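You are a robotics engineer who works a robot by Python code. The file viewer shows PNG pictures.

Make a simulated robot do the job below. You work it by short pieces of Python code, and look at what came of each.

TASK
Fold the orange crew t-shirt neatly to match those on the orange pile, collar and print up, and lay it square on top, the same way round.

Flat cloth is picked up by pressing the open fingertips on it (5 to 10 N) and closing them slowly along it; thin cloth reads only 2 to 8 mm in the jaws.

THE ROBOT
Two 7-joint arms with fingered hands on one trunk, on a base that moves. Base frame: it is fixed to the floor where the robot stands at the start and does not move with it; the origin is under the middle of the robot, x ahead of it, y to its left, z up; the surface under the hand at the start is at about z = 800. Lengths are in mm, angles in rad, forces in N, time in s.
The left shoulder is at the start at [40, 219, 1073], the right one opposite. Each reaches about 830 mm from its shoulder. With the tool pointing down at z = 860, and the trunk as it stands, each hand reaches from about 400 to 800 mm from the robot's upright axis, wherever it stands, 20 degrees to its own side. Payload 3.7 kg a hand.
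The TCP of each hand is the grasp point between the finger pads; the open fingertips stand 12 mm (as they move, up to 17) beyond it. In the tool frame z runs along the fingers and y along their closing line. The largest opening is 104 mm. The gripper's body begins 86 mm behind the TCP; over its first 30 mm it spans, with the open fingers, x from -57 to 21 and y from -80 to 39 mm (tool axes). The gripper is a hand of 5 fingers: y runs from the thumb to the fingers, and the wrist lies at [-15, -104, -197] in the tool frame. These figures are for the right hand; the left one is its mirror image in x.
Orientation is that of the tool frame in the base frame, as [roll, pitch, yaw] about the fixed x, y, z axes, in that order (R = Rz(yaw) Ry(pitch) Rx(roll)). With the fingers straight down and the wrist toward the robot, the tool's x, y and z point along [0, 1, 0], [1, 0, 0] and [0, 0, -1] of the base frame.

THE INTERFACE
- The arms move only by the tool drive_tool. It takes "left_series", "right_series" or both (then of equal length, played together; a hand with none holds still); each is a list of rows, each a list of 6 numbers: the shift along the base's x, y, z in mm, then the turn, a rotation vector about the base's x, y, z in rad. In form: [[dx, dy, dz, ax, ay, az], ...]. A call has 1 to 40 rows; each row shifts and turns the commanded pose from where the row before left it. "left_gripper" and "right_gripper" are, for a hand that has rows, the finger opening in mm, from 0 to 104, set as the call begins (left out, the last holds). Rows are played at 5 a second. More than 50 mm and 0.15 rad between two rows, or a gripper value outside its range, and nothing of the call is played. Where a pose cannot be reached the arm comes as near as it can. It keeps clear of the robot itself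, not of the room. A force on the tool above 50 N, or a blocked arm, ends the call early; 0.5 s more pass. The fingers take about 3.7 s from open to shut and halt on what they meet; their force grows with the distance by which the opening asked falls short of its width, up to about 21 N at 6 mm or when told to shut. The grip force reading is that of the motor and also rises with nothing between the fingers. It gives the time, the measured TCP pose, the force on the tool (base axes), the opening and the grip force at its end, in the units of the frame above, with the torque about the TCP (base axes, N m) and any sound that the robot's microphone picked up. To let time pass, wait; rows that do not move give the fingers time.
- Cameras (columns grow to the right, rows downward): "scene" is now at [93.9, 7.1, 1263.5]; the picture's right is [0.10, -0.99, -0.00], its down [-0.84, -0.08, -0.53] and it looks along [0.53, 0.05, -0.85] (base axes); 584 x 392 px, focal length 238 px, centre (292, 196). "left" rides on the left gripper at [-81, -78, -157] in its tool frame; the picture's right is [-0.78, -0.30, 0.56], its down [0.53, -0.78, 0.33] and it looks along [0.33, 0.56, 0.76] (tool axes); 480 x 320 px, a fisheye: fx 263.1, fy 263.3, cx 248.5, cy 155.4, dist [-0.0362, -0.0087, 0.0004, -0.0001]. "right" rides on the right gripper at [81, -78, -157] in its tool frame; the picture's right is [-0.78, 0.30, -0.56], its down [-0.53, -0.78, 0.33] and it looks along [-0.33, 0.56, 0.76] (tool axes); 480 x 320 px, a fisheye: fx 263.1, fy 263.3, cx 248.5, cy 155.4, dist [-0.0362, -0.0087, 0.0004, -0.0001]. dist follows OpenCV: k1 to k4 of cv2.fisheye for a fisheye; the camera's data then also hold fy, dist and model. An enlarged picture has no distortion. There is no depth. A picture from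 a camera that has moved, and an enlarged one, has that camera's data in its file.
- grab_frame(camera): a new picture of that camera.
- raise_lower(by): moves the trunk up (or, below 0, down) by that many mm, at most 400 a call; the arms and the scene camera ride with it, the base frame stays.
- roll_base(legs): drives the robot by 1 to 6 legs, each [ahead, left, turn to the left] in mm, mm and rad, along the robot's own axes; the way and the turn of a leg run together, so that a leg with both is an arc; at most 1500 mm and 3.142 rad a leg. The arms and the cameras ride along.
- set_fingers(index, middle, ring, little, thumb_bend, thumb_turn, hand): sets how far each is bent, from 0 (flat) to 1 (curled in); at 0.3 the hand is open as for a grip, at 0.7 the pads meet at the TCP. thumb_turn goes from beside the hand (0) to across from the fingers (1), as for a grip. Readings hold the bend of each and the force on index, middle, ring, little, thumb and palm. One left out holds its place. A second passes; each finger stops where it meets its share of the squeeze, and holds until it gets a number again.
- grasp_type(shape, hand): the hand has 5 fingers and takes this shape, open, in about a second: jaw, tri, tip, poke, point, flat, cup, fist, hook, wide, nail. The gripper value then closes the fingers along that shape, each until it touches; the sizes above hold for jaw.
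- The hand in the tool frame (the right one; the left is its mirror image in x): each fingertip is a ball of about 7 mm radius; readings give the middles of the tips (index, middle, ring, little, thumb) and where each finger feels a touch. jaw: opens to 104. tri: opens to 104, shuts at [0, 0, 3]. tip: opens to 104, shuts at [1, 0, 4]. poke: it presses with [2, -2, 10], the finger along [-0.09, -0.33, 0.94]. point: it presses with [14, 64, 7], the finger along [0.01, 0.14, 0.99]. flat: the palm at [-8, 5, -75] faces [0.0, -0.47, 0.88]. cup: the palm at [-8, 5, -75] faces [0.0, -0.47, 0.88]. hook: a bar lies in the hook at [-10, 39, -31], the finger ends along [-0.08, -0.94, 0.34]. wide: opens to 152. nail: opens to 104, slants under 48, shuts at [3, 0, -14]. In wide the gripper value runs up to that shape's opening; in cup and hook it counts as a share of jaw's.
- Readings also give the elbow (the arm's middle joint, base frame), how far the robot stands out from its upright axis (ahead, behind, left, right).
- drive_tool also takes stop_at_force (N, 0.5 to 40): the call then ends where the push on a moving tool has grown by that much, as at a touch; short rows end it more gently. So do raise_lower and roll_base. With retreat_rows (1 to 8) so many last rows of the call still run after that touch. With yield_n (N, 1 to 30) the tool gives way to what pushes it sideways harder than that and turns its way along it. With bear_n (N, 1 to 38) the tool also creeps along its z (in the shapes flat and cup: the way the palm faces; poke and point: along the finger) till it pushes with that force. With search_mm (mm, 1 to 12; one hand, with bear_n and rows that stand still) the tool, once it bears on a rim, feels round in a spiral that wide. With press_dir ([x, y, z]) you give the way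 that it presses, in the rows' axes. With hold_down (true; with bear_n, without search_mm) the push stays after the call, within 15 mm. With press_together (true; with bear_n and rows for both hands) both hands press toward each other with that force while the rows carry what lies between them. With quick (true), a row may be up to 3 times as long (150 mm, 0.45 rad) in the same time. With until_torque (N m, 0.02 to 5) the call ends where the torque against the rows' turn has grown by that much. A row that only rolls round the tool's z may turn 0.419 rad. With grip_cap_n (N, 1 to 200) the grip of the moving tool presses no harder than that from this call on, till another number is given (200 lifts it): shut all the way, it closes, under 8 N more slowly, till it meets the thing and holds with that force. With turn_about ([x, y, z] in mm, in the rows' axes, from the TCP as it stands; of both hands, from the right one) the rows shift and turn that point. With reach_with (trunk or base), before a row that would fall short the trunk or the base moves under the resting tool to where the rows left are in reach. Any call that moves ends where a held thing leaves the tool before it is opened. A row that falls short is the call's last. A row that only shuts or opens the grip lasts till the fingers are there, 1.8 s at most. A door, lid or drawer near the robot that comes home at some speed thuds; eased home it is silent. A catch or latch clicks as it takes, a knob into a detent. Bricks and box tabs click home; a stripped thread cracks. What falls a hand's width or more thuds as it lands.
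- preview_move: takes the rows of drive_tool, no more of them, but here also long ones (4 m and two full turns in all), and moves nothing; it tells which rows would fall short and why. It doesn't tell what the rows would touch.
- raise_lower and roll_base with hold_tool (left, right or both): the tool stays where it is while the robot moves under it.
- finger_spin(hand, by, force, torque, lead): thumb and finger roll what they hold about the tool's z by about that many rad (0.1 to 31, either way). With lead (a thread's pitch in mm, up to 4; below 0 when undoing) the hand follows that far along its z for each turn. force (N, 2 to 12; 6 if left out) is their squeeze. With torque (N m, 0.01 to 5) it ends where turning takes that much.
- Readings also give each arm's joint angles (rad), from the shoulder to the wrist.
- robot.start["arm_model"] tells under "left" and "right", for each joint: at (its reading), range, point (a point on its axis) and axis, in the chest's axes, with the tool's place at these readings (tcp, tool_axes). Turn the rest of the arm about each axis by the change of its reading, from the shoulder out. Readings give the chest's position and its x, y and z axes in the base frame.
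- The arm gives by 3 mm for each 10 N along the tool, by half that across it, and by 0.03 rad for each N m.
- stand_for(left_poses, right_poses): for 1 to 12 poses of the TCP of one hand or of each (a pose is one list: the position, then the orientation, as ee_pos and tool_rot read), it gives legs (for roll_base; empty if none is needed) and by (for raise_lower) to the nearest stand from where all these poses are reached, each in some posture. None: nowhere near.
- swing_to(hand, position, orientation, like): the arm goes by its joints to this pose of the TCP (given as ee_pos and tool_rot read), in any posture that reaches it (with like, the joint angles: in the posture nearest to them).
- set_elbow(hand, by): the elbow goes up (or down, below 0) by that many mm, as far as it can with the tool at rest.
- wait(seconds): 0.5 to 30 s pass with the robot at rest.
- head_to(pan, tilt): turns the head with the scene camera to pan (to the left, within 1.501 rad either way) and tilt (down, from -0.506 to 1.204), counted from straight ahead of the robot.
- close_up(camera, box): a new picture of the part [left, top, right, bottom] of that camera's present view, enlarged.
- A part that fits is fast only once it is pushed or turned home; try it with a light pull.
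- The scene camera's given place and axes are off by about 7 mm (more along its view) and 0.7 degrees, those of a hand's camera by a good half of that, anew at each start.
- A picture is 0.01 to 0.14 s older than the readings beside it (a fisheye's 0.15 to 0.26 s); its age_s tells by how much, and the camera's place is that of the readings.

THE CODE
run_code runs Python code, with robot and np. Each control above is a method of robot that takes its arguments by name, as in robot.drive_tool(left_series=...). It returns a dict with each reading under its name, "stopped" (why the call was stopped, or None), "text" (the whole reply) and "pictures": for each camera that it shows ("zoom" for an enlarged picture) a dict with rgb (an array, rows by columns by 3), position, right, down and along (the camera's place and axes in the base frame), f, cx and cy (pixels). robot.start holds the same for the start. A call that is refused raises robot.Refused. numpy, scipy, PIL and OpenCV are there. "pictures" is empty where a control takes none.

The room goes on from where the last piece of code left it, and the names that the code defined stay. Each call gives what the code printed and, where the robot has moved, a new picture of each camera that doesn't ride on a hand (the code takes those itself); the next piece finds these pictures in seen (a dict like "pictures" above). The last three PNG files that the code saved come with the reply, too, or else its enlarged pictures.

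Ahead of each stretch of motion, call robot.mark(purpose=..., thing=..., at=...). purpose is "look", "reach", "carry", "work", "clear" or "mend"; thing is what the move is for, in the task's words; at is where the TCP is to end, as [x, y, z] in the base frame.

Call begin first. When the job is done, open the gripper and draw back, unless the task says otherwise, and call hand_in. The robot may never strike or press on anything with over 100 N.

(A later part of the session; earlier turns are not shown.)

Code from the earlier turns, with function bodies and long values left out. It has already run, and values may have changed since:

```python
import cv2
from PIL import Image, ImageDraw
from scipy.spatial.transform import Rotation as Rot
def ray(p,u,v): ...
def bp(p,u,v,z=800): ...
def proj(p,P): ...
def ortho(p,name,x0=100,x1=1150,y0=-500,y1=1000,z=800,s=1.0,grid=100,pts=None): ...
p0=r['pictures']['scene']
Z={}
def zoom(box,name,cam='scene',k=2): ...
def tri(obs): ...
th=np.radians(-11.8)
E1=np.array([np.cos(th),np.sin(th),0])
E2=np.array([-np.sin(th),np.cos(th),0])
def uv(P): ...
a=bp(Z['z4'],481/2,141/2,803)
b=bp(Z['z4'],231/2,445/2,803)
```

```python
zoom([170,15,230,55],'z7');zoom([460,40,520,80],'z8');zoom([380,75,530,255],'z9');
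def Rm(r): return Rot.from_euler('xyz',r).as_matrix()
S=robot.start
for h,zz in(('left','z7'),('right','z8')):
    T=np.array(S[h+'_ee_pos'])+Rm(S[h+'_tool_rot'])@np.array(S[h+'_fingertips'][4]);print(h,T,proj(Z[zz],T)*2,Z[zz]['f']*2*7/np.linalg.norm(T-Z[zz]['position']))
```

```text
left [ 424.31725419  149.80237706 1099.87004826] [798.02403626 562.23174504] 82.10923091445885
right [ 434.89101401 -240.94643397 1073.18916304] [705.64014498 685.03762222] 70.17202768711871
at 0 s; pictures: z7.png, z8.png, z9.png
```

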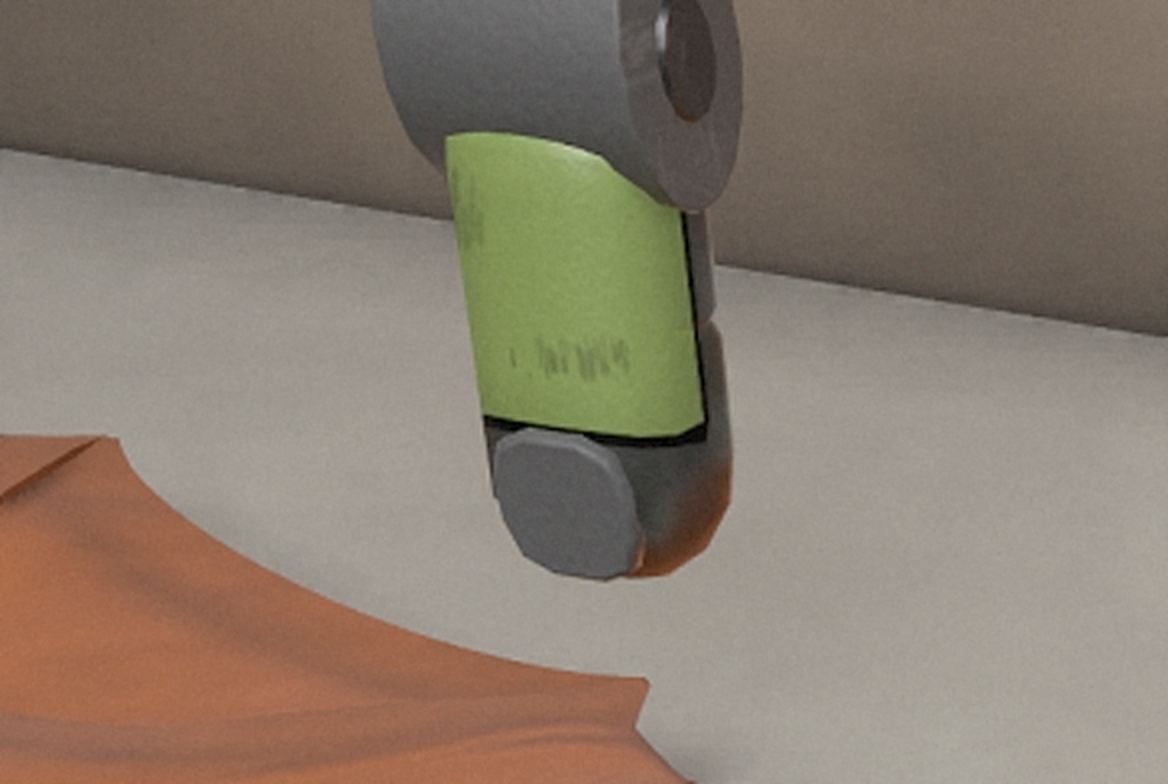

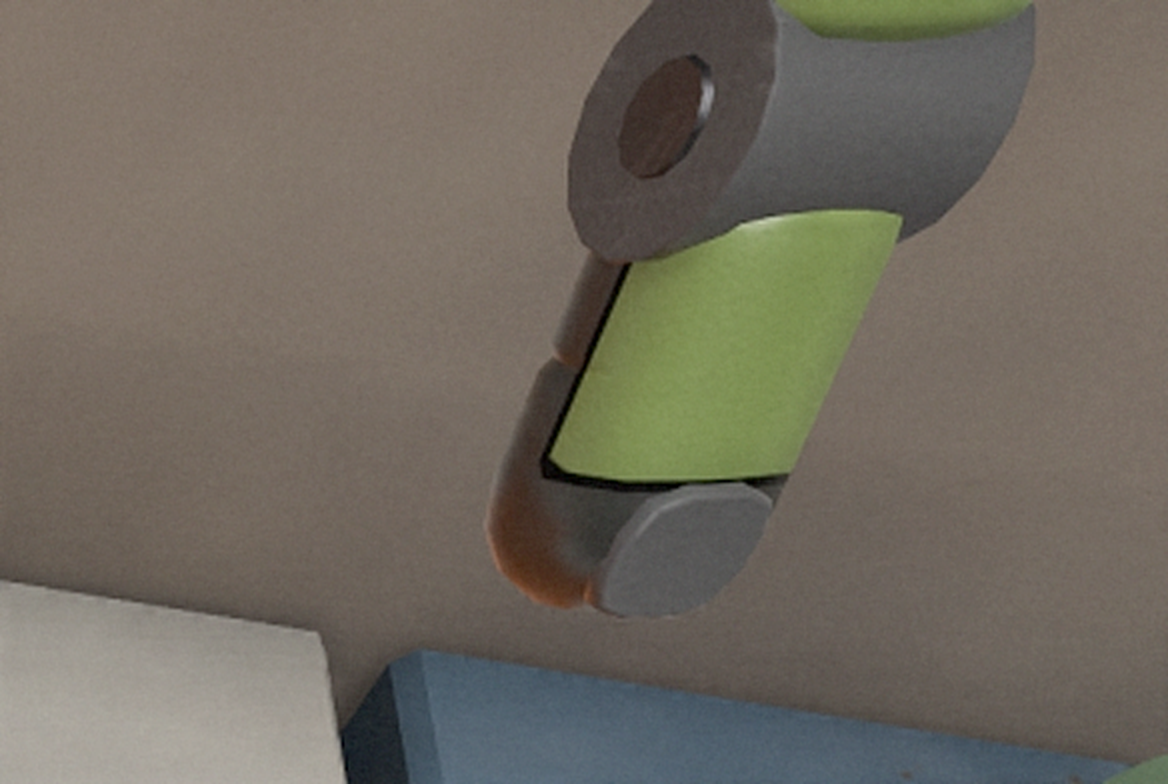

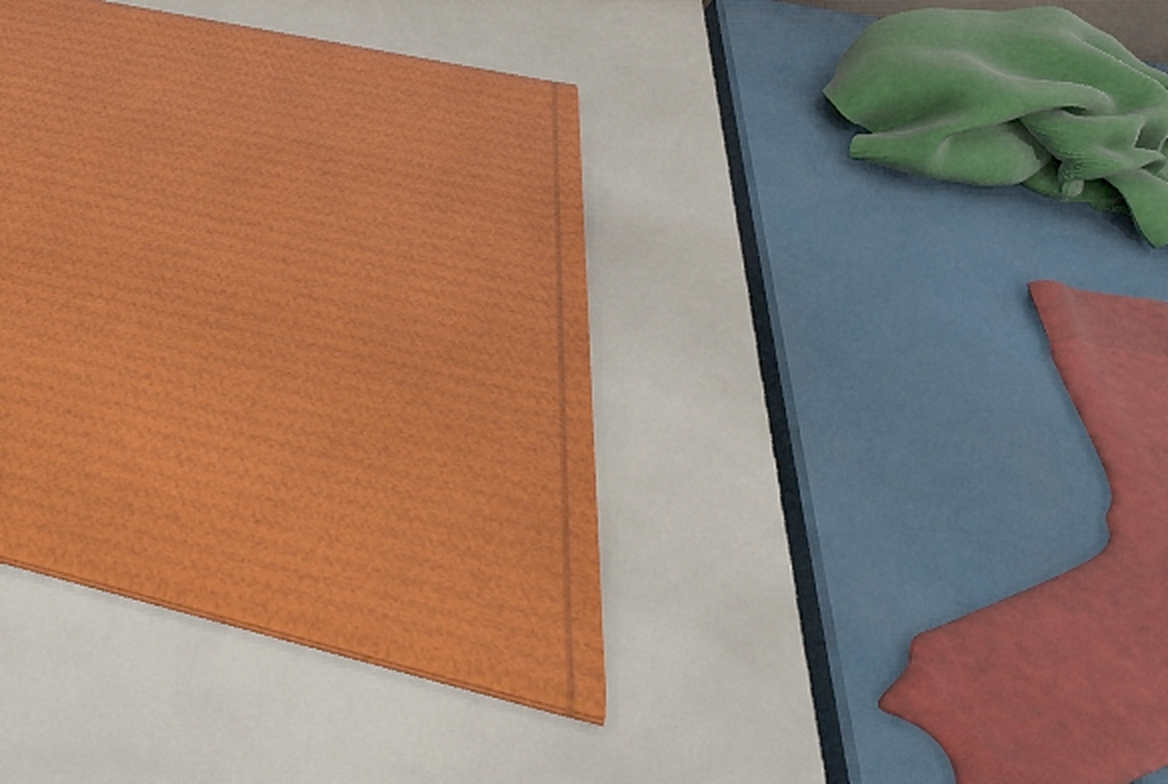

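```python
from scipy.optimize import least_squares
def corr(p,c):
    M=np.stack([p['right'],p['down'],p['along']],1)
    U,_,Vt=np.linalg.svd(M);M=U@Vt
    M2=M@Rot.from_rotvec(c[3:]).as_matrix()
    q=dict(p);q['position']=np.array(p['position'])+M@c[:3];q['right'],q['down'],q['along']=M2[:,0],M2[:,1],M2[:,2];return q
# (camera, picture, u, v); pixel coordinates counted from the picture's corner
def o(cam,p,u,v,k): return (cam,p,u/k,v/k)
PT={
'colF':[o('s',Z['z4'],481,141,2),o('l',Z['z6'],765,62,2)],
'colN':[o('s',Z['z4'],231,445,2),o('l',Z['z6'],814,508,2)],
'armN':[o('s',Z['z5'],885,389,2),o('l',q0left,793,527,2)],
'slN':[o('s',Z['z5'],891,571,2),o('l',q0left,822,574,2)],
'armF':[o('s',p0,948,212,3),o('l',q0left,643,97,2),o('r',q0right,307,60,2)],
'slF':[o('s',p0,976,190,3),o('l',q0left,644,67,2),o('r',q0right,342,55,2)],
'slFt':[o('s',p0,890,138,3),o('l',q0left,545,74,2)],
'pr1':[o('s',Z['z4'],1002,641,2),o('l',q0left,700,367,2),o('r',q0right,40,193,2)],
'pr2':[o('s',p0,865,291,3),o('l',q0left,652,213,2),o('r',q0right,173,97,2)],
}
TH=[(Z['z7'],615/2,475/2,np.array([424.3,149.8,1099.9])),(Z['z8'],625/2,510/2,np.array([434.9,-240.9,1073.2]))]
names=list(PT)
def res(x):
    C={'s':x[0:6],'l':x[6:12],'r':x[12:18]};zt=x[18];R=[]
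    for i,n in enumerate(names):
        P=np.array([x[19+2*i],x[20+2*i],zt])
        for cam,p,u,v in PT[n]:
            q=corr(p,C[cam]);R+=list((proj(q,P)-[u,v])/p['f']*250/0.6)
    for p,u,v,T in TH: R+=list((proj(corr(p,C['s']),T)-[u,v])/p['f']*400/3.0)
    R+=list(x[0:3]/[5,5,8])+list(x[3:6]/0.009)
    for k in(6,12): R+=list(x[k:k+3]/4.5)+list(x[k+3:k+6]/0.008)
    R.append((zt-804)/4)
    return np.array(R)
x0=np.zeros(19+2*len(names));x0[18]=804
for i,n in enumerate(names): c,p,u,v=PT[n][0];x0[19+2*i:21+2*i]=bp(p,u,v,804)[:2]
sol=least_squares(res,x0,x_scale='jac');x=sol.x
np.set_printoptions(suppress=True,precision=3,linewidth=160)
print(x[:19],sol.cost);print(res(x).round(1))
CAL={'scene':x[0:6],'left':x[6:12],'right':x[12:18]}
ZT=x[18]
pts={n:np.array([x[19+2*i],x[20+2*i],ZT]) for i,n in enumerate(names)}
cs=lambda p:corr(p,CAL['scene'])
pts['hemF']=bp(cs(Z['z9']),577/2,85/2,ZT);pts['hemN']=bp(cs(Z['z9']),604/2,724/2,ZT)
pts['slNt']=bp(cs(Z['z5']),158/2,734/2,ZT);pts['shN']=bp(cs(Z['z5']),117/2,50/2,ZT);pts['nkN']=bp(cs(Z['z4']),250/2,487/2,ZT);pts['nkF']=bp(cs(Z['z4']),555/2,123/2,ZT)
pts['tabFR']=bp(cs(Z['z8']),320/2,633/2,800);pts['tabNR']=bp(cs(p0),1552/3,1003/3,800);pts['tabNL']=bp(cs(p0),0,513/3,800);pts['tabFL']=bp(cs(p0),436/3,56/3,800)
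for n,P in pts.items(): print(n,P.round(),uv(P))
```

```text
[  8.026   5.328   5.016  -0.      0.001   0.006  -0.819   4.363  -0.024  -0.006   0.002   0.008   1.8    -3.39    2.146  -0.003   0.003   0.008 805.21 ] 10.052935933524429
[-0.1  0.3 -0.  -0.2 -0.1  0.2 -0.  -0.1  0.8 -0.8 -0.2  0.9 -0.4  0.3  0.1 -0.4  0.5 -0.5 -0.  -0.5 -0.9  0.1 -0.4  0.5 -0.4  0.3  0.7  0.4 -0.4 -0.8  0.6
  0.2 -0.1  0.7  0.2 -0.2 -0.  -0.4  0.1  0.2 -0.2  0.4  0.4 -0.   0.4 -0.9  0.   1.2  1.6  1.1  0.6 -0.   0.2  0.6 -0.2  1.  -0.  -0.8  0.3  1.   0.4 -0.8
  0.5 -0.3  0.3  1.   0.3]
colF [762. 309. 805.] [683.  458.8 805.2]
colN [612. 343. 805.] [529.  460.6 805.2]
armN [384.  97. 805.] [356.  173.8 805.2]
slN [334.  89. 805.] [309.  155.8 805.2]
armF [869.  -8. 805.] [852.5 170.4 805.2]
slF [912. -36. 805.] [900.5 151.6 805.2]
slFt [1023.   72.  805.] [986.6 279.4 805.2]
pr1 [553. 108. 805.] [519.  218.4 805.2]
pr2 [720.  70. 805.] [690.7 216.1 805.2]
hemF [ 777. -411.  805.] [ 844.9 -243.3  805.2]
hemN [ 297. -306.  805.] [ 353.3 -238.8  805.2]
slNt [281. 238. 805.] [226.4 290.6 805.2]
shN [467. 312. 805.] [393.8 400.9 805.2]
nkN [595. 331. 805.] [515.1 446.3 805.2]
nkF [775. 288. 805.] [699.7 440.3 805.2]
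tabFR [ 915. -538.  800.] [1005.7 -339.7  800. ]
tabNR [ 142. -370.  800.] [ 214.7 -333.3  800. ]
tabNL [381. 738. 800.] [221.8 800.  800. ]
tabFL [1195.  726.  800.] [1021.5  955.2  800. ]
at 0 s; pictures: none, as the robot has not moved
```

```python
th=np.radians(-12.3);E1=np.array([np.cos(th),np.sin(th),0]);E2=np.array([-np.sin(th),np.cos(th),0]);EZ=np.array([0,0,1.])
def W(u,v,z): return u*E1+v*E2+z*EZ
for n,P in pts.items(): print(n,uv(P),end='; ')
print()
cl=lambda p:corr(p,CAL['left']);cr=lambda p:corr(p,CAL['right'])
print('pile top fold corner',tri([(cs(Z['z1']),678/2,590/2),(cl(Z['z6']),347/2,808/2)]))
print('pile low fold corner',tri([(cs(Z['z1']),648/2,662/2),(cl(Z['z6']),355/2,838/2)]))
z1=cs(Z['z1']);z2=cs(Z['z2'])
for z in(830,840,850,860):
    a=bp(z2,605/2,148/2,z);b=bp(z2,932/2,295/2,z)
    c=bp(z2,968/2,372/2,z);d=bp(z2,365/2,87/2,z)
    e=bp(z1,690/2,560/2,z);f=bp(z1,106/2,160/2,z)
    print(z,'collar',np.linalg.norm(a-b).round(),'sh',np.linalg.norm(c-d).round(),'fold',np.linalg.norm(e-f).round(),'len',np.linalg.norm((a+b)/2-(e+f)/2).round(),[x[:2].round() for x in(a,b,c,d,e,f)])
print(bp(z2,932/2,530/2,803),bp(z1,670/2,668/2,802))
def tool(yaw=0,tilt=0,roll=0):
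    # yaw: heading of tool y (base frame); tilt>0: fingers point ahead; roll about tool y
    R0=np.array([[0,1,0],[1,0,0],[0,0,-1.]]).T
    return Rot.from_euler('z',yaw).as_matrix()@Rot.from_euler('y',-tilt).as_matrix()@Rot.from_euler('x',roll).as_matrix()@R0
last=robot.start
def cur(h): return np.array(last[h+'_ee_pos']),Rm(last[h+'_tool_rot'])
def rows_from(P0,R0,poses):
    out=[];P,R=P0,R0
    for Pn,Rn in poses:
        out.append([float(a) for a in list(Pn-P)+list(Rot.from_matrix(Rn@R.T).as_rotvec())]);P,R=Pn,Rn
    return out
Rt=tool(th)
L=[(W(462,400,870),Rt),(W(462,400,815),Rt),(W(680,400,1060),Rt),(W(400,400,830),Rt),(W(676,400,815),Rt),(W(736,400,815),Rt)]
Rr=[(W(462,-222,870),Rt),(W(462,-222,815),Rt),(W(680,-222,1060),Rt),(W(400,-222,830),Rt),(W(676,-222,815),Rt),(W(736,-222,815),Rt)]
pv=robot.preview_move(left_series=rows_from(*cur('left'),L),right_series=rows_from(*cur('right'),Rr));print(pv['text'])
```

```text
colF [679.  464.7 805.2]; colN [524.9 465.2 805.2]; armN [354.5 176.9 805.2]; slN [307.7 158.5 805.2]; armF [851.  177.8 805.2]; slF [899.1 159.5 805.2]; slFt [984.2 288.  805.2]; pr1 [517.1 223.  805.2]; pr2 [688.8 222.1 805.2]; hemF [ 847.  -235.9  805.2]; hemN [ 355.4 -235.7  805.2]; slNt [223.9 292.6 805.2]; shN [390.3 404.3 805.2]; nkN [511.2 450.7 805.2]; nkF [695.9 446.4 805.2]; tabFR [1008.6 -330.9  800. ]; tabNR [ 217.6 -331.4  800. ]; tabNL [214.8 801.9 800. ]; tabFL [1013.1  964.1  800. ]; 
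pile top fold corner (array([592.2, 520.5, 834.5]), array([0.5, 0.5]))
pile low fold corner (array([590.8, 540.4, 814.1]), array([0.5, 0.5]))
830 collar 144.0 sh 274.0 fold 272.0 len 338.0 [array([989., 506.]), array([914., 382.]), array([875., 360.]), array([1019.,  594.]), array([608., 528.]), array([750., 759.])]
840 collar 141.0 sh 268.0 fold 265.0 len 330.0 [array([968., 494.]), array([895., 373.]), array([857., 352.]), array([997., 580.]), array([596., 515.]), array([735., 741.])]
850 collar 138.0 sh 261.0 fold 259.0 len 322.0 [array([947., 482.]), array([876., 364.]), array([838., 343.]), array([975., 566.]), array([584., 503.]), array([719., 723.])]
860 collar 134.0 sh 255.0 fold 253.0 len 314.0 [array([926., 470.]), array([857., 355.]), array([820., 335.]), array([954., 552.]), array([572., 490.]), array([704., 706.])]
[842.836 369.716 803.   ] [602.558 548.071 802.   ]
left hand would fall short: row 3, 6 (row 3: the arm is stretched; short by 35.0 mm and 0.0 rad; no clear posture reaches the last pose from here; it does with the base 200.0 mm ahead and 0.0 to the left; with reach_with the robot looks for a place from which the rows are in reach)
right hand would fall short: row 4 (row 4: joint 4 at its end (1 is at the shoulder); short by 19.0 mm and 0.0 rad; another posture of the arm reaches the last pose; with reach_with the robot looks for a place from which the rows are in reach)
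left fingertips at the last pose, as now bent (base frame): [[859.0, 216.0, 812.0], [863.0, 232.0, 811.0], [868.0, 249.0, 815.0], [868.0, 264.0, 834.0], [746.0, 247.0, 813.0]]
right fingertips at the last pose, as now bent (base frame): [[729.0, -380.0, 812.0], [726.0, -397.0, 811.0], [723.0, -413.0, 815.0], [717.0, -428.0, 834.0], [613.0, -361.0, 813.0]]
at 0 s; pictures: scene
```

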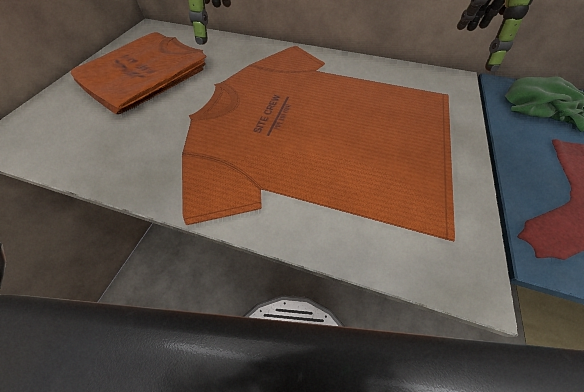

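```python
def show(r,keys=('ee_pos','tool_rot','force','finger_gap','grasp_force','finger forces')):
    print('t',r.get('time_s'),'stopped',r.get('stopped'),'base',r.get('robot x, y, heading'),'chest z',r.get('chest position',[0,0,0])[2])
    for h in('left','right'):
        print(' ',h,'uv',uv(r[h+'_ee_pos']),{k:r.get(h+'_'+k) for k in keys})
def do(f,**k):
    global last
    r=getattr(robot,f)(**k);last=r;show(r);return r
robot.mark(purpose='reach',thing='orange crew t-shirt',at=[float(a) for a in W(468,405,820)])
tg=W(0,96,0);b=last['robot x, y, heading']
r=do('roll_base',legs=[[float(tg[0]-b[0]),float(tg[1]-b[1]),float(th-b[2])]])
print(r['text'])
```

```text
t 1.5 stopped None base [34.1, 88.4, -0.218] chest z 1073.6
  left uv [ 499.2  243.7 1102.9] {'ee_pos': [539.7, 131.8, 1102.9], 'tool_rot': [3.138, -0.004, 1.359], 'force': [-0.1, 0.1, -0.1], 'finger_gap': 103.6, 'grasp_force': 0.1, 'finger forces': [0.0, 0.0, 0.0, 0.0, 0.1, 0.1]}
  right uv [ 509.2 -146.3 1075.2] {'ee_pos': [466.3, -251.4, 1075.2], 'tool_rot': [-3.135, 0.002, 1.363], 'force': [-0.1, 0.0, -0.1], 'finger_gap': 103.6, 'grasp_force': 0.1, 'finger forces': [0.0, 0.0, 0.0, 0.1, 0.0, 0.0]}
time_s: 1.5
left_ee_pos: [539.7, 131.8, 1102.9]
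left_tool_rot: [3.138, -0.004, 1.359]
left_force: [-0.1, 0.1, -0.1]
left_wrist_torque: [-0.01, -0.01, 0.01]
left_finger_gap: 103.6
left_grasp_force: 0.1
left_shape: jaw
left_bend: [0.3, 0.3, 0.3, 0.3, 0.3, 0.97]
left_finger forces: [0.0, 0.0, 0.0, 0.0, 0.1, 0.1]
left_fingertips: [[-5.8, 57.8, 3.0], [10.7, 59.0, 4.1], [27.8, 59.7, -0.1], [43.0, 57.5, -18.9], [-0.2, -58.9, 2.6]]
left_joint angles: [1.974, 0.703, -1.321, 1.806, 1.403, -1.703, 1.07]
left_elbow: [389.1, 429.9, 1176.9]
right_ee_pos: [466.3, -251.4, 1075.2]
right_tool_rot: [-3.135, 0.002, 1.363]
right_force: [-0.1, 0.0, -0.1]
right_wrist_torque: [0.01, -0.02, 0.0]
right_finger_gap: 103.6
right_grasp_force: 0.1
right_shape: jaw
right_bend: [0.3, 0.3, 0.3, 0.3, 0.3, 0.97]
right_finger forces: [0.0, 0.0, 0.0, 0.1, 0.0, 0.0]
right_fingertips: [[5.6, 58.0, 2.6], [-10.5, 59.2, 4.2], [-28.2, 58.8, 0.8], [-42.2, 57.4, -17.9], [-0.4, -58.9, 2.5]]
right_joint angles: [1.784, 0.916, -1.166, 1.827, -1.801, 1.688, -2.306]
right_elbow: [171.9, -411.9, 1124.1]
trunk travel left (down, up): [-310.0, 161.0]
robot x, y, heading: [34.1, 88.4, -0.218]
stands out: [570.0, 390.0, 480.0, 540.0]
chest position: [36.5, 88.4, 1073.6]
chest axes: [[0.9766, -0.2151, -0.001], [0.2151, 0.9766, -0.0002], [0.001, 0.0, 1.0]]
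head pan, tilt: [0.099, 1.012]
at 2 s; pictures: scene
```

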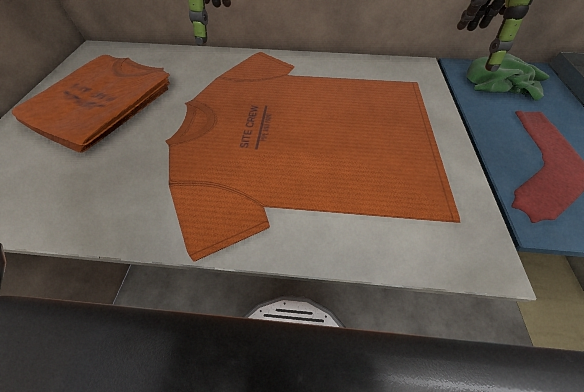

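```python
def orthoT(p,name,u0=180,u1=1040,v0=-350,v1=980,z=805,s=1.0,grid=100,pts=None,polys=None,gam=0.85):
    us=np.arange(u1,u0,-1/s);vs=np.arange(v1,v0,-1/s)
    U,V=np.meshgrid(us,vs,indexing='ij')
    P=U[...,None]*E1+V[...,None]*E2+z*EZ
    m=(proj(p,P)-0.5).astype(np.float32)
    im=cv2.remap(p['rgb'],m[...,0],m[...,1],cv2.INTER_CUBIC)
    im2=np.clip(255*(im/255.)**gam*1.05,0,255).astype(np.uint8)
    I=Image.fromarray(im2);d=ImageDraw.Draw(I,'RGBA')
    if grid:
        for u in range(int(np.ceil(u0/grid))*grid,int(u1),grid):
            d.line([(0,(u1-u)*s),(I.width,(u1-u)*s)],fill=(0,255,255,60));d.text((2,(u1-u)*s),str(u),fill=(255,255,0))
        for v in range(int(np.ceil(v0/grid))*grid,int(v1),grid):
            d.line([((v1-v)*s,0),((v1-v)*s,I.height)],fill=(0,255,255,60));d.text(((v1-v)*s+2,2),str(v),fill=(255,255,0))
    for q in (pts or []):
        a,b=(v1-q[1])*s,(u1-q[0])*s;d.ellipse([a-3,b-3,a+3,b+3],outline=(0,255,0))
    for pl in (polys or []):
        d.line([((v1-q[1])*s,(u1-q[0])*s) for q in pl],fill=(0,255,0,200))
    if name:I.save(name)
    return im
def scene(): return cs(robot.grab_frame(camera='scene')['pictures']['scene'])
p1=scene()
orthoT(p1,'o.png',pts=[uv(P) for P in pts.values()])
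zoom([5,45,180,160],'z10')
Rt=tool(th);R30=tool(th,0.5)
L=[(W(468,404,870),Rt),(W(468,404,815),Rt),(W(600,404,950),tool(th,0.25)),(W(700,404,1080),R30),(W(550,404,950),R30),(W(390,404,825),R30),(W(340,404,880),R30),(W(640,404,815),Rt),(W(400,404,1080),Rt),(W(660,404,820),tool(th,-0.3))]
Rr=[(P-616*E2,R) for P,R in L]
pv=robot.preview_move(left_series=rows_from(*cur('left'),L),right_series=rows_from(*cur('right'),Rr));print(pv['text'])
```

```text
left hand would fall short: row 6, 7, 8 (row 6: joint 4 at its end (1 is at the shoulder); short by 31.0 mm and 0.0 rad; another posture of the arm reaches the last pose; with reach_with the robot looks for a place from which the rows are in reach)
right hand would fall short: row 6, 7, 8 (row 6: joint 4, 5 at its end (1 is at the shoulder); short by 31.0 mm and 0.0 rad; another posture of the arm reaches the last pose; with reach_with the robot looks for a place from which the rows are in reach)
left fingertips at the last pose, as now bent (base frame): [[782.0, 237.0, 800.0], [786.0, 253.0, 799.0], [792.0, 269.0, 802.0], [798.0, 284.0, 821.0], [674.0, 266.0, 835.0]]
right fingertips at the last pose, as now bent (base frame): [[653.0, -353.0, 800.0], [650.0, -370.0, 799.0], [648.0, -387.0, 802.0], [648.0, -403.0, 821.0], [543.0, -336.0, 835.0]]
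at 2 s; pictures: scene, o.png, z10.png
```

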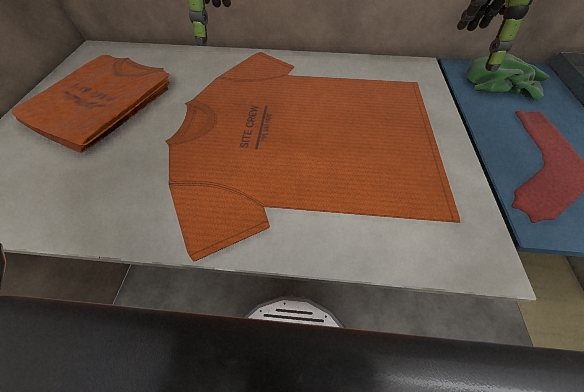

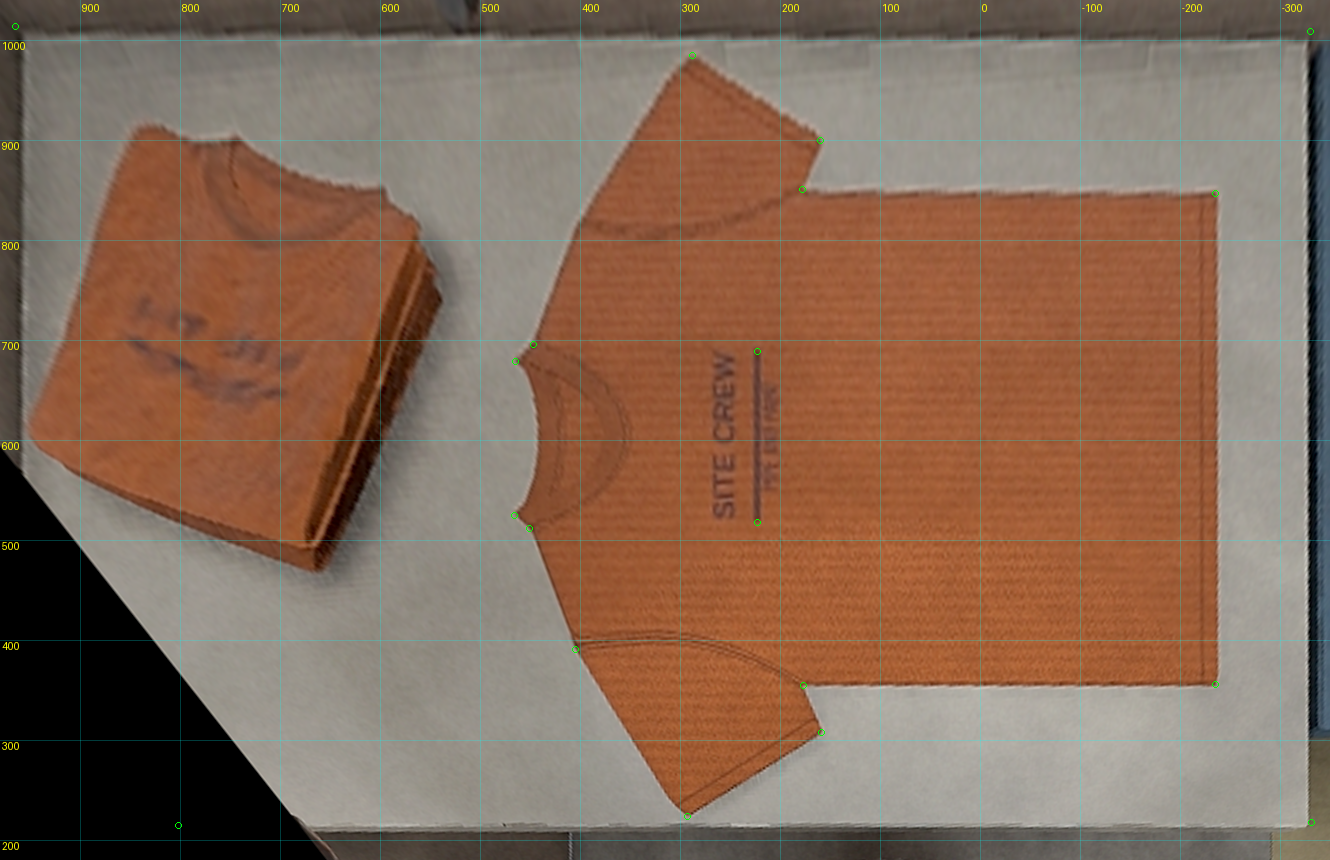

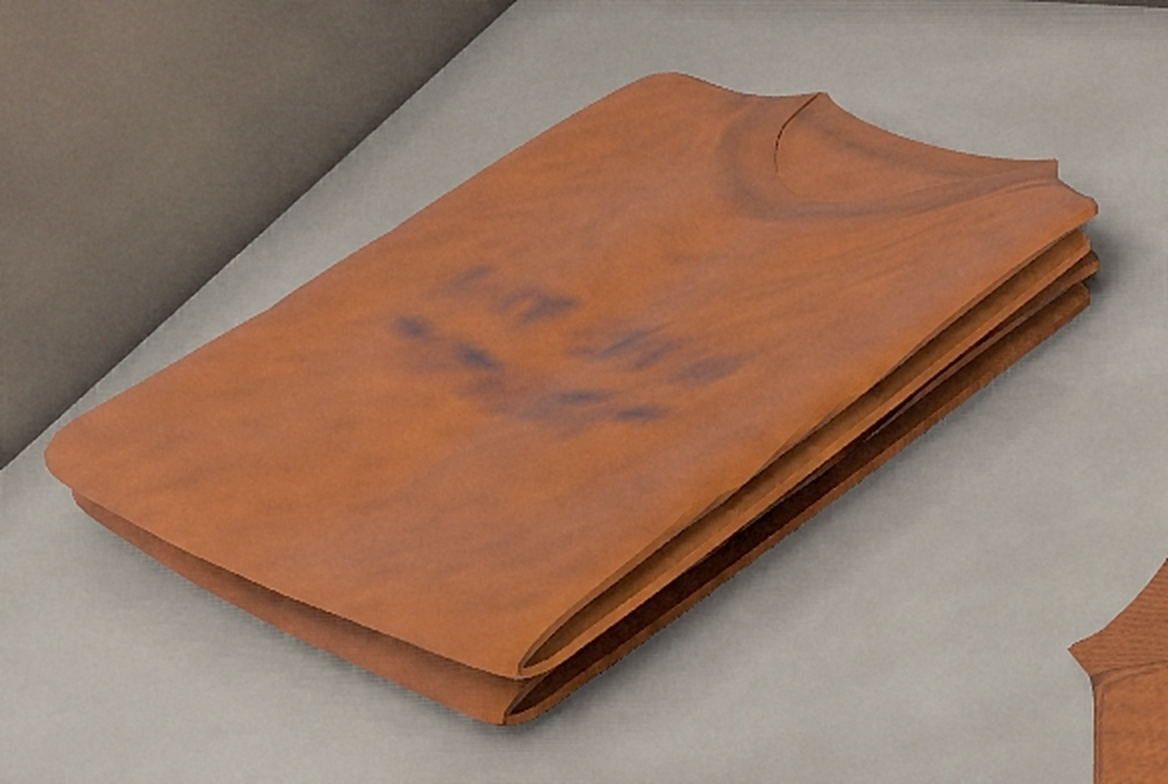

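```python
def dense(wps,n=3):
    out=[wps[0]]
    for (P0,R0),(P1,R1) in zip(wps[:-1],wps[1:]):
        rv=Rot.from_matrix(R1@R0.T).as_rotvec()
        for k in range(1,n+1): out.append((P0+(P1-P0)*k/n,Rot.from_rotvec(rv*k/n).as_matrix()@R0))
    return out
for dz in(60,100,150):
  for tl in (0.35,0.5):
    R30=tool(th,tl)
    L=[(W(468,404,870),Rt),(W(468,404,815),Rt),(W(700,404,1080),R30),(W(390,404,825),R30),(W(350,404,880),R30),(W(640,404,860),Rt),(W(640,404,815),Rt),(W(400,404,1080),Rt),(W(660,404,820),tool(th,-0.3))]
    L=[(P-dz*EZ,R) for P,R in dense(L)]
    Rr=[(P-616*E2,R) for P,R in L]
    pv=robot.preview_move(left_series=rows_from(*cur('left'),L),right_series=rows_from(*cur('right'),Rr));print(dz,tl,[l[:150] for l in pv['text'].split('\n')[:2]])
print([k for k in pv])
```

```text
60 0.35 ['left hand would fall short: row 12, 13 (row 12: joint 4 at its end (1 is at the shoulder); short by 17.0 mm and 0.0 rad; another posture of the arm re', 'right hand would fall short: row 12, 13 (row 12: joint 4 at its end (1 is at the shoulder); short by 18.0 mm and 0.0 rad; another posture of the arm r']
60 0.5 ['left hand would fall short: row 12, 13 (row 12: joint 4 at its end (1 is at the shoulder); short by 11.0 mm and 0.0 rad; another posture of the arm re', 'right hand would fall short: row 12, 13 (row 12: joint 4 at its end (1 is at the shoulder); short by 12.0 mm and 0.0 rad; another posture of the arm r']
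100 0.35 ['left hand would fall short: row 13 (row 13: joint 4 at its end (1 is at the shoulder); short by 11.0 mm and 0.0 rad; another posture of the arm reache', 'right hand would fall short: row 13 (row 13: joint 4 at its end (1 is at the shoulder); short by 12.0 mm and 0.0 rad; another posture of the arm reach']
100 0.5 ['every row is in reach', 'left fingertips at the last pose, as now bent (base frame): [[782.0, 236.0, 699.0], [786.0, 253.0, 698.0], [792.0, 269.0, 702.0], [798.0, 283.0, 721.0']
150 0.35 ['right hand would fall short: row 25 (row 25: joint 7 at its end (1 is at the shoulder); short by 4.0 mm and 0.0 rad; another posture of the arm reache', 'left fingertips at the last pose, as now bent (base frame): [[782.0, 236.0, 649.0], [786.0, 253.0, 648.0], [792.0, 269.0, 652.0], [798.0, 283.0, 671.0']
150 0.5 ['right hand would fall short: row 25 (row 25: joint 7 at its end (1 is at the shoulder); short by 4.0 mm and 0.0 rad; another posture of the arm reache', 'left fingertips at the last pose, as now bent (base frame): [[782.0, 236.0, 649.0], [786.0, 253.0, 648.0], [792.0, 269.0, 652.0], [798.0, 283.0, 671.0']
['stopped', 'text', 'right hand would fall short', 'left fingertips at the last pose, as now bent (base frame)', 'right fingertips at the last pose, as now bent (base frame)', 'pictures']
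at 2 s; pictures: scene
```

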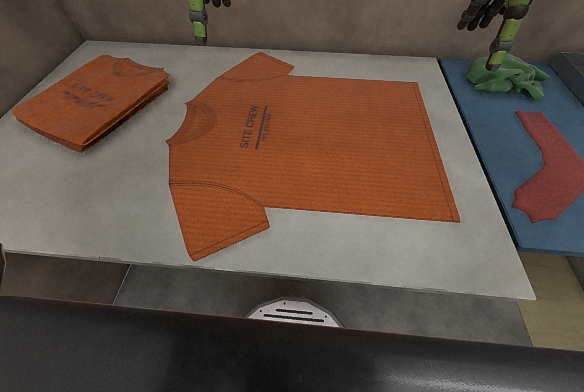

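```python
from scipy.interpolate import PchipInterpolator
def path(h,wps,n,ease=True,ts=None):
    P0,R0=cur(h);Ps=np.array([P0]+[w[0] for w in wps]);Rs=[R0]+[w[1] for w in wps]
    rv=np.array([Rot.from_matrix(R@R0.T).as_rotvec() for R in Rs])
    if ts is None:
        d=np.linalg.norm(np.diff(Ps,axis=0),axis=1)+150*np.linalg.norm(np.diff(rv,axis=0),axis=1)+1e-6
        t=np.r_[0,np.cumsum(d)]/d.sum()
    else: t=np.r_[0,ts]
    s=np.arange(1,n+1)/n
    if ease: s=0.4*s+0.6*(0.5-0.5*np.cos(np.pi*s))
    fP=PchipInterpolator(t,Ps);fR=PchipInterpolator(t,rv)
    return rows_from(P0,R0,[(fP(a),Rot.from_rotvec(fR(a)).as_matrix()@R0) for a in s])
def go(L=None,R=None,n=10,lg=None,rg=None,ease=True,ts=None,hold=0,check=True,dry=False,**k):
    a={}
    if L is not None: a['left_series']=path('left',L,n,ease,ts)+[[0.]*6]*hold
    if R is not None: a['right_series']=path('right',R,n,ease,ts)+[[0.]*6]*hold
    for s in a.values():
        s=np.array(s);mx=np.linalg.norm(s[:,:3],axis=1).max();mr=np.linalg.norm(s[:,3:],axis=1).max()
        assert mx<=50 and mr<=0.15,(mx,mr)
    if check or dry:
        t=robot.preview_move(**a)['text']
        if dry: print(t);return
        assert 'every row is in reach' in t,t
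    if lg is not None:a['left_gripper']=lg
    if rg is not None:a['right_gripper']=rg
    return do('drive_tool',**a,**k)
def hands(k=2):
    out={}
    for c in('left','right'):
        q=corr(robot.grab_frame(camera=c)['pictures'][c],CAL[c]);out[c]=q
    Image.fromarray(np.hstack([out['left']['rgb'],out['right']['rgb']])).resize((960*k,320*k),Image.LANCZOS).save('hands.png');return out
def big(name='s.png',k=3):
    p=scene();a=np.clip(255*(p['rgb']/255.)**0.85*1.05,0,255).astype(np.uint8)
    Image.fromarray(a).resize((584*k,392*k),Image.LANCZOS).save(name);return p
robot.mark(purpose='reach',thing='orange crew t-shirt',at=[float(a) for a in W(468,404,820)])
r=do('raise_lower',by=105,hold_tool='both')
r=go(L=[(W(470,395,900),Rt),(W(468,404,838),Rt)],R=[(W(470,-208,895),Rt),(W(468,-213,838),Rt)],n=13,lg=56,rg=56,ts=[0.8,1])
print(r['left_fingertips'],r['right_fingertips'])
H=hands();p=big()
```

```text
t 3.8 stopped None base [34.2, 88.6, -0.218] chest z 1177.2
  left uv [ 499.   243.2 1102.9] {'ee_pos': [539.4, 131.3, 1102.9], 'tool_rot': [3.136, -0.004, 1.358], 'force': [0.0, -0.1, 0.0], 'finger_gap': 103.6, 'grasp_force': 0.1, 'finger forces': [0.0, 0.0, 0.0, 0.0, 0.1, 0.0]}
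  right uv [ 510.1 -146.3 1074.8] {'ee_pos': [467.2, -251.6, 1074.8], 'tool_rot': [-3.135, 0.0, 1.363], 'force': [-0.2, 0.0, -0.2], 'finger_gap': 103.6, 'grasp_force': 0.0, 'finger forces': [0.1, 0.0, 0.0, 0.1, 0.0, 0.1]}
t 6.9 stopped None base [34.2, 88.6, -0.218] chest z 1179.2
  left uv [467.6 404.5 838.3] {'ee_pos': [543.0, 295.6, 838.3], 'tool_rot': [3.14, 0.0, 1.355], 'force': [0.0, 0.0, -0.3], 'finger_gap': 55.6, 'grasp_force': 0.1, 'finger forces': [0.0, 0.0, 0.1, 0.0, 0.0, 0.1]}
  right uv [ 466.6 -213.3  838.5] {'ee_pos': [410.4, -307.8, 838.5], 'tool_rot': [-3.141, -0.003, 1.353], 'force': [-0.1, -0.1, 0.1], 'finger_gap': 55.3, 'grasp_force': 0.1, 'finger forces': [0.0, 0.0, 0.0, 0.0, 0.0, 0.1]}
[[-5.5, 34.9, 4.0], [11.3, 35.5, 3.5], [26.9, 34.4, 0.3], [41.6, 36.6, -13.2], [-0.2, -36.5, 3.2]] [[5.6, 34.8, 3.8], [-10.9, 35.5, 3.9], [-27.0, 36.5, 0.1], [-41.9, 38.7, -12.2], [-0.4, -36.3, 3.8]]
at 7 s; pictures: scene, hands.png, s.png
```

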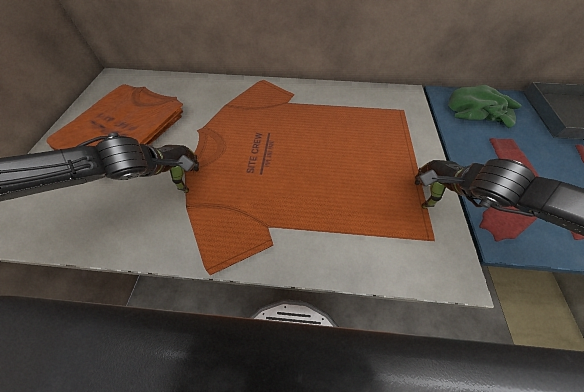

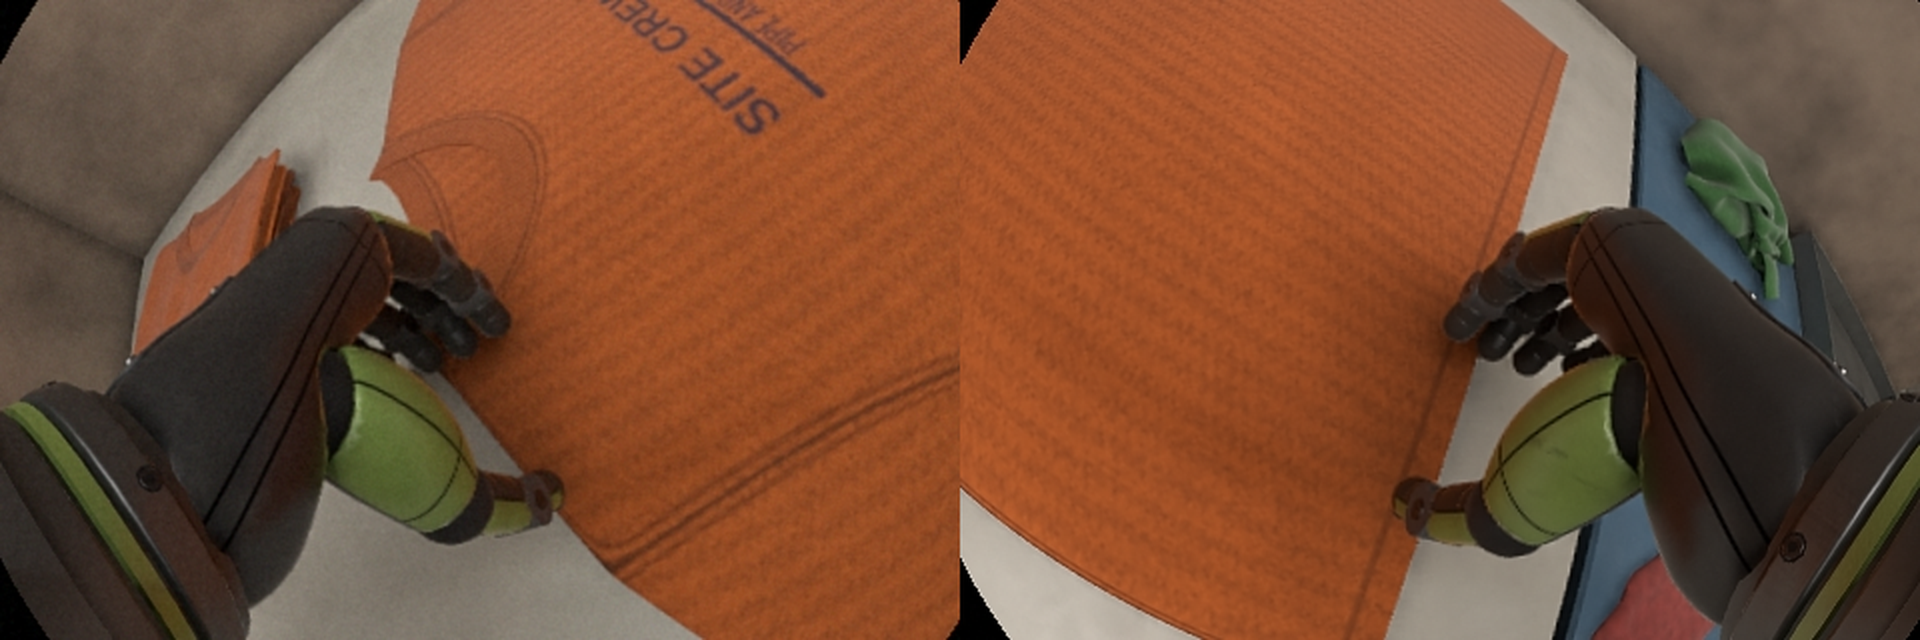

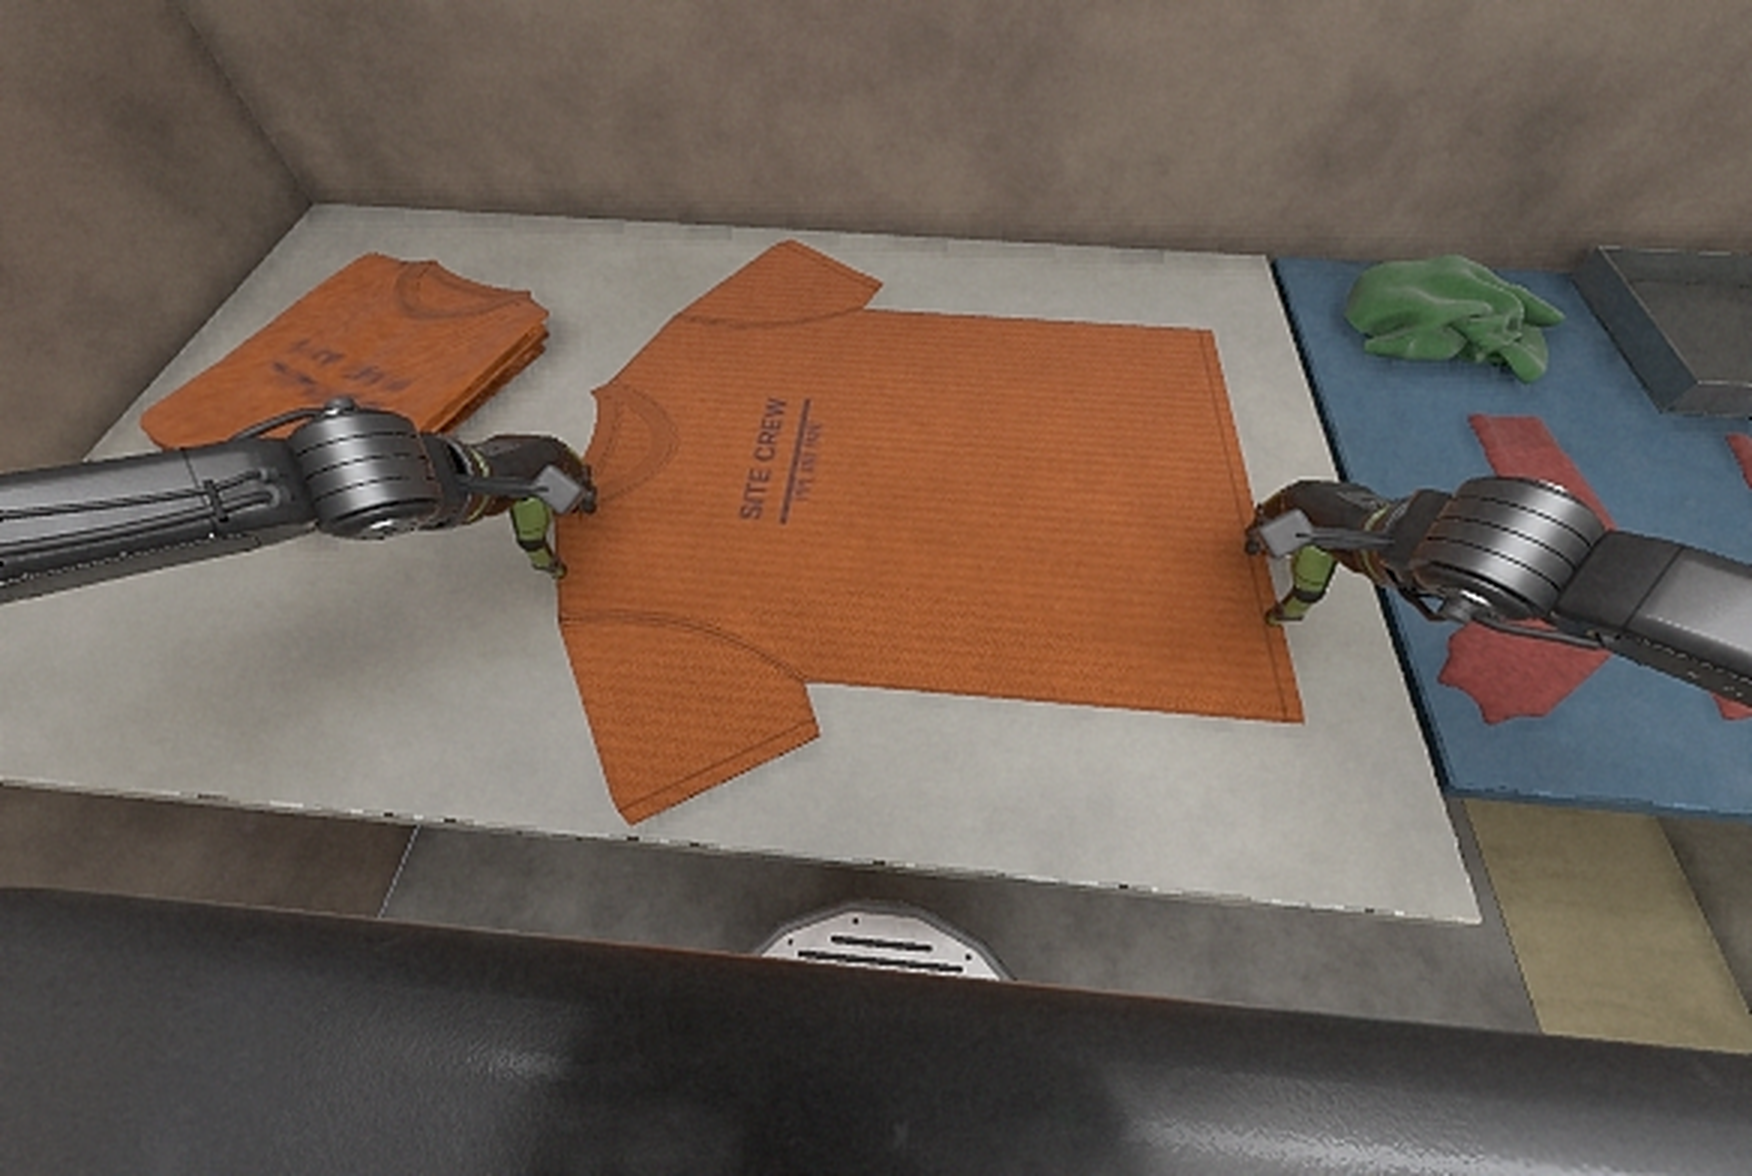

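```python
for h,(a,b) in (('left',(455,380)),('left',(620,578)),('right',(1470-960,380)),('right',(1420-960,540))):
    print(h,uv(bp(H[h],a/2,b/2,803)))
r=go(L=[(W(468,401,820),Rt)],R=[(W(468,-212,820),Rt)],n=3)
Z0=[[0.]*6]
r=do('drive_tool',left_series=Z0*5,right_series=Z0*5,bear_n=7)
print(r['text'][:600])
H=hands()
```

```text
left [505.8 444.2 803. ]
left [390.8 403.1 803. ]
right [ 504.3 -235.7  803. ]
right [ 426.  -237.2  803. ]
t 7.9 stopped None base [34.2, 88.6, -0.218] chest z 1179.2
  left uv [468.3 400.9 820. ] {'ee_pos': [542.9, 291.9, 820.0], 'tool_rot': [3.14, 0.0, 1.355], 'force': [-0.1, 0.1, 0.0], 'finger_gap': 55.6, 'grasp_force': 0.2, 'finger forces': [0.0, 0.0, 0.0, 0.0, 0.0, 0.0]}
  right uv [ 467.8 -211.3  820. ] {'ee_pos': [412.1, -306.1, 820.0], 'tool_rot': [-3.14, 0.007, 1.362], 'force': [0.0, -0.1, 0.0], 'finger_gap': 55.3, 'grasp_force': 0.2, 'finger forces': [0.0, 0.1, 0.1, 0.0, 0.0, 0.0]}
t 9.4 stopped None base [34.2, 88.6, -0.218] chest z 1179.2
  left uv [469.  400.6 814.8] {'ee_pos': [543.6, 291.5, 814.8], 'tool_rot': [3.131, -0.002, 1.355], 'force': [-0.4, 0.3, 6.5], 'finger_gap': 55.6, 'grasp_force': 0.0, 'finger forces': [0.1, 0.1, 0.0, 0.0, 0.1, 0.1]}
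  right uv [ 468.7 -211.3  810. ] {'ee_pos': [412.9, -306.3, 810.0], 'tool_rot': [3.14, 0.005, 1.362], 'force': [-0.7, -0.1, 8.2], 'finger_gap': 55.6, 'grasp_force': 0.1, 'finger forces': [0.0, 0.0, 0.0, 0.1, 0.1, 0.1]}
time_s: 9.4
left_ee_pos: [543.6, 291.5, 814.8]
left_tool_rot: [3.131, -0.002, 1.355]
left_force: [-0.4, 0.3, 6.5]
left_mean force: [-0.07, 0.01, 4.31]
left_wrist_torque: [0.0, -0.11, 0.01]
left_finger_gap: 55.6
left_grasp_force: 0.0
left_shape: jaw
left_bend: [0.49, 0.49, 0.49, 0.49, 0.48, 1.0]
left_finger forces: [0.1, 0.1, 0.0, 0.0, 0.1, 0.1]
left_fingertips: [[-5.5, 34.9, 4.0], [11.3, 35.5, 3.5], [26.9, 34.4, 0.3], [41.6, 36.6, -13.2], [-0.2, -36.5, 3.2]]
left_joint angles: [1.173, 1.227, -1.695, 1.997, 0.555, -0.833, 1.22]
left_elbow: [296.9, 554.1, 1126.9]
right_ee_pos: [412.9, -306.3, 81
at 9 s; pictures: scene, hands.png
```

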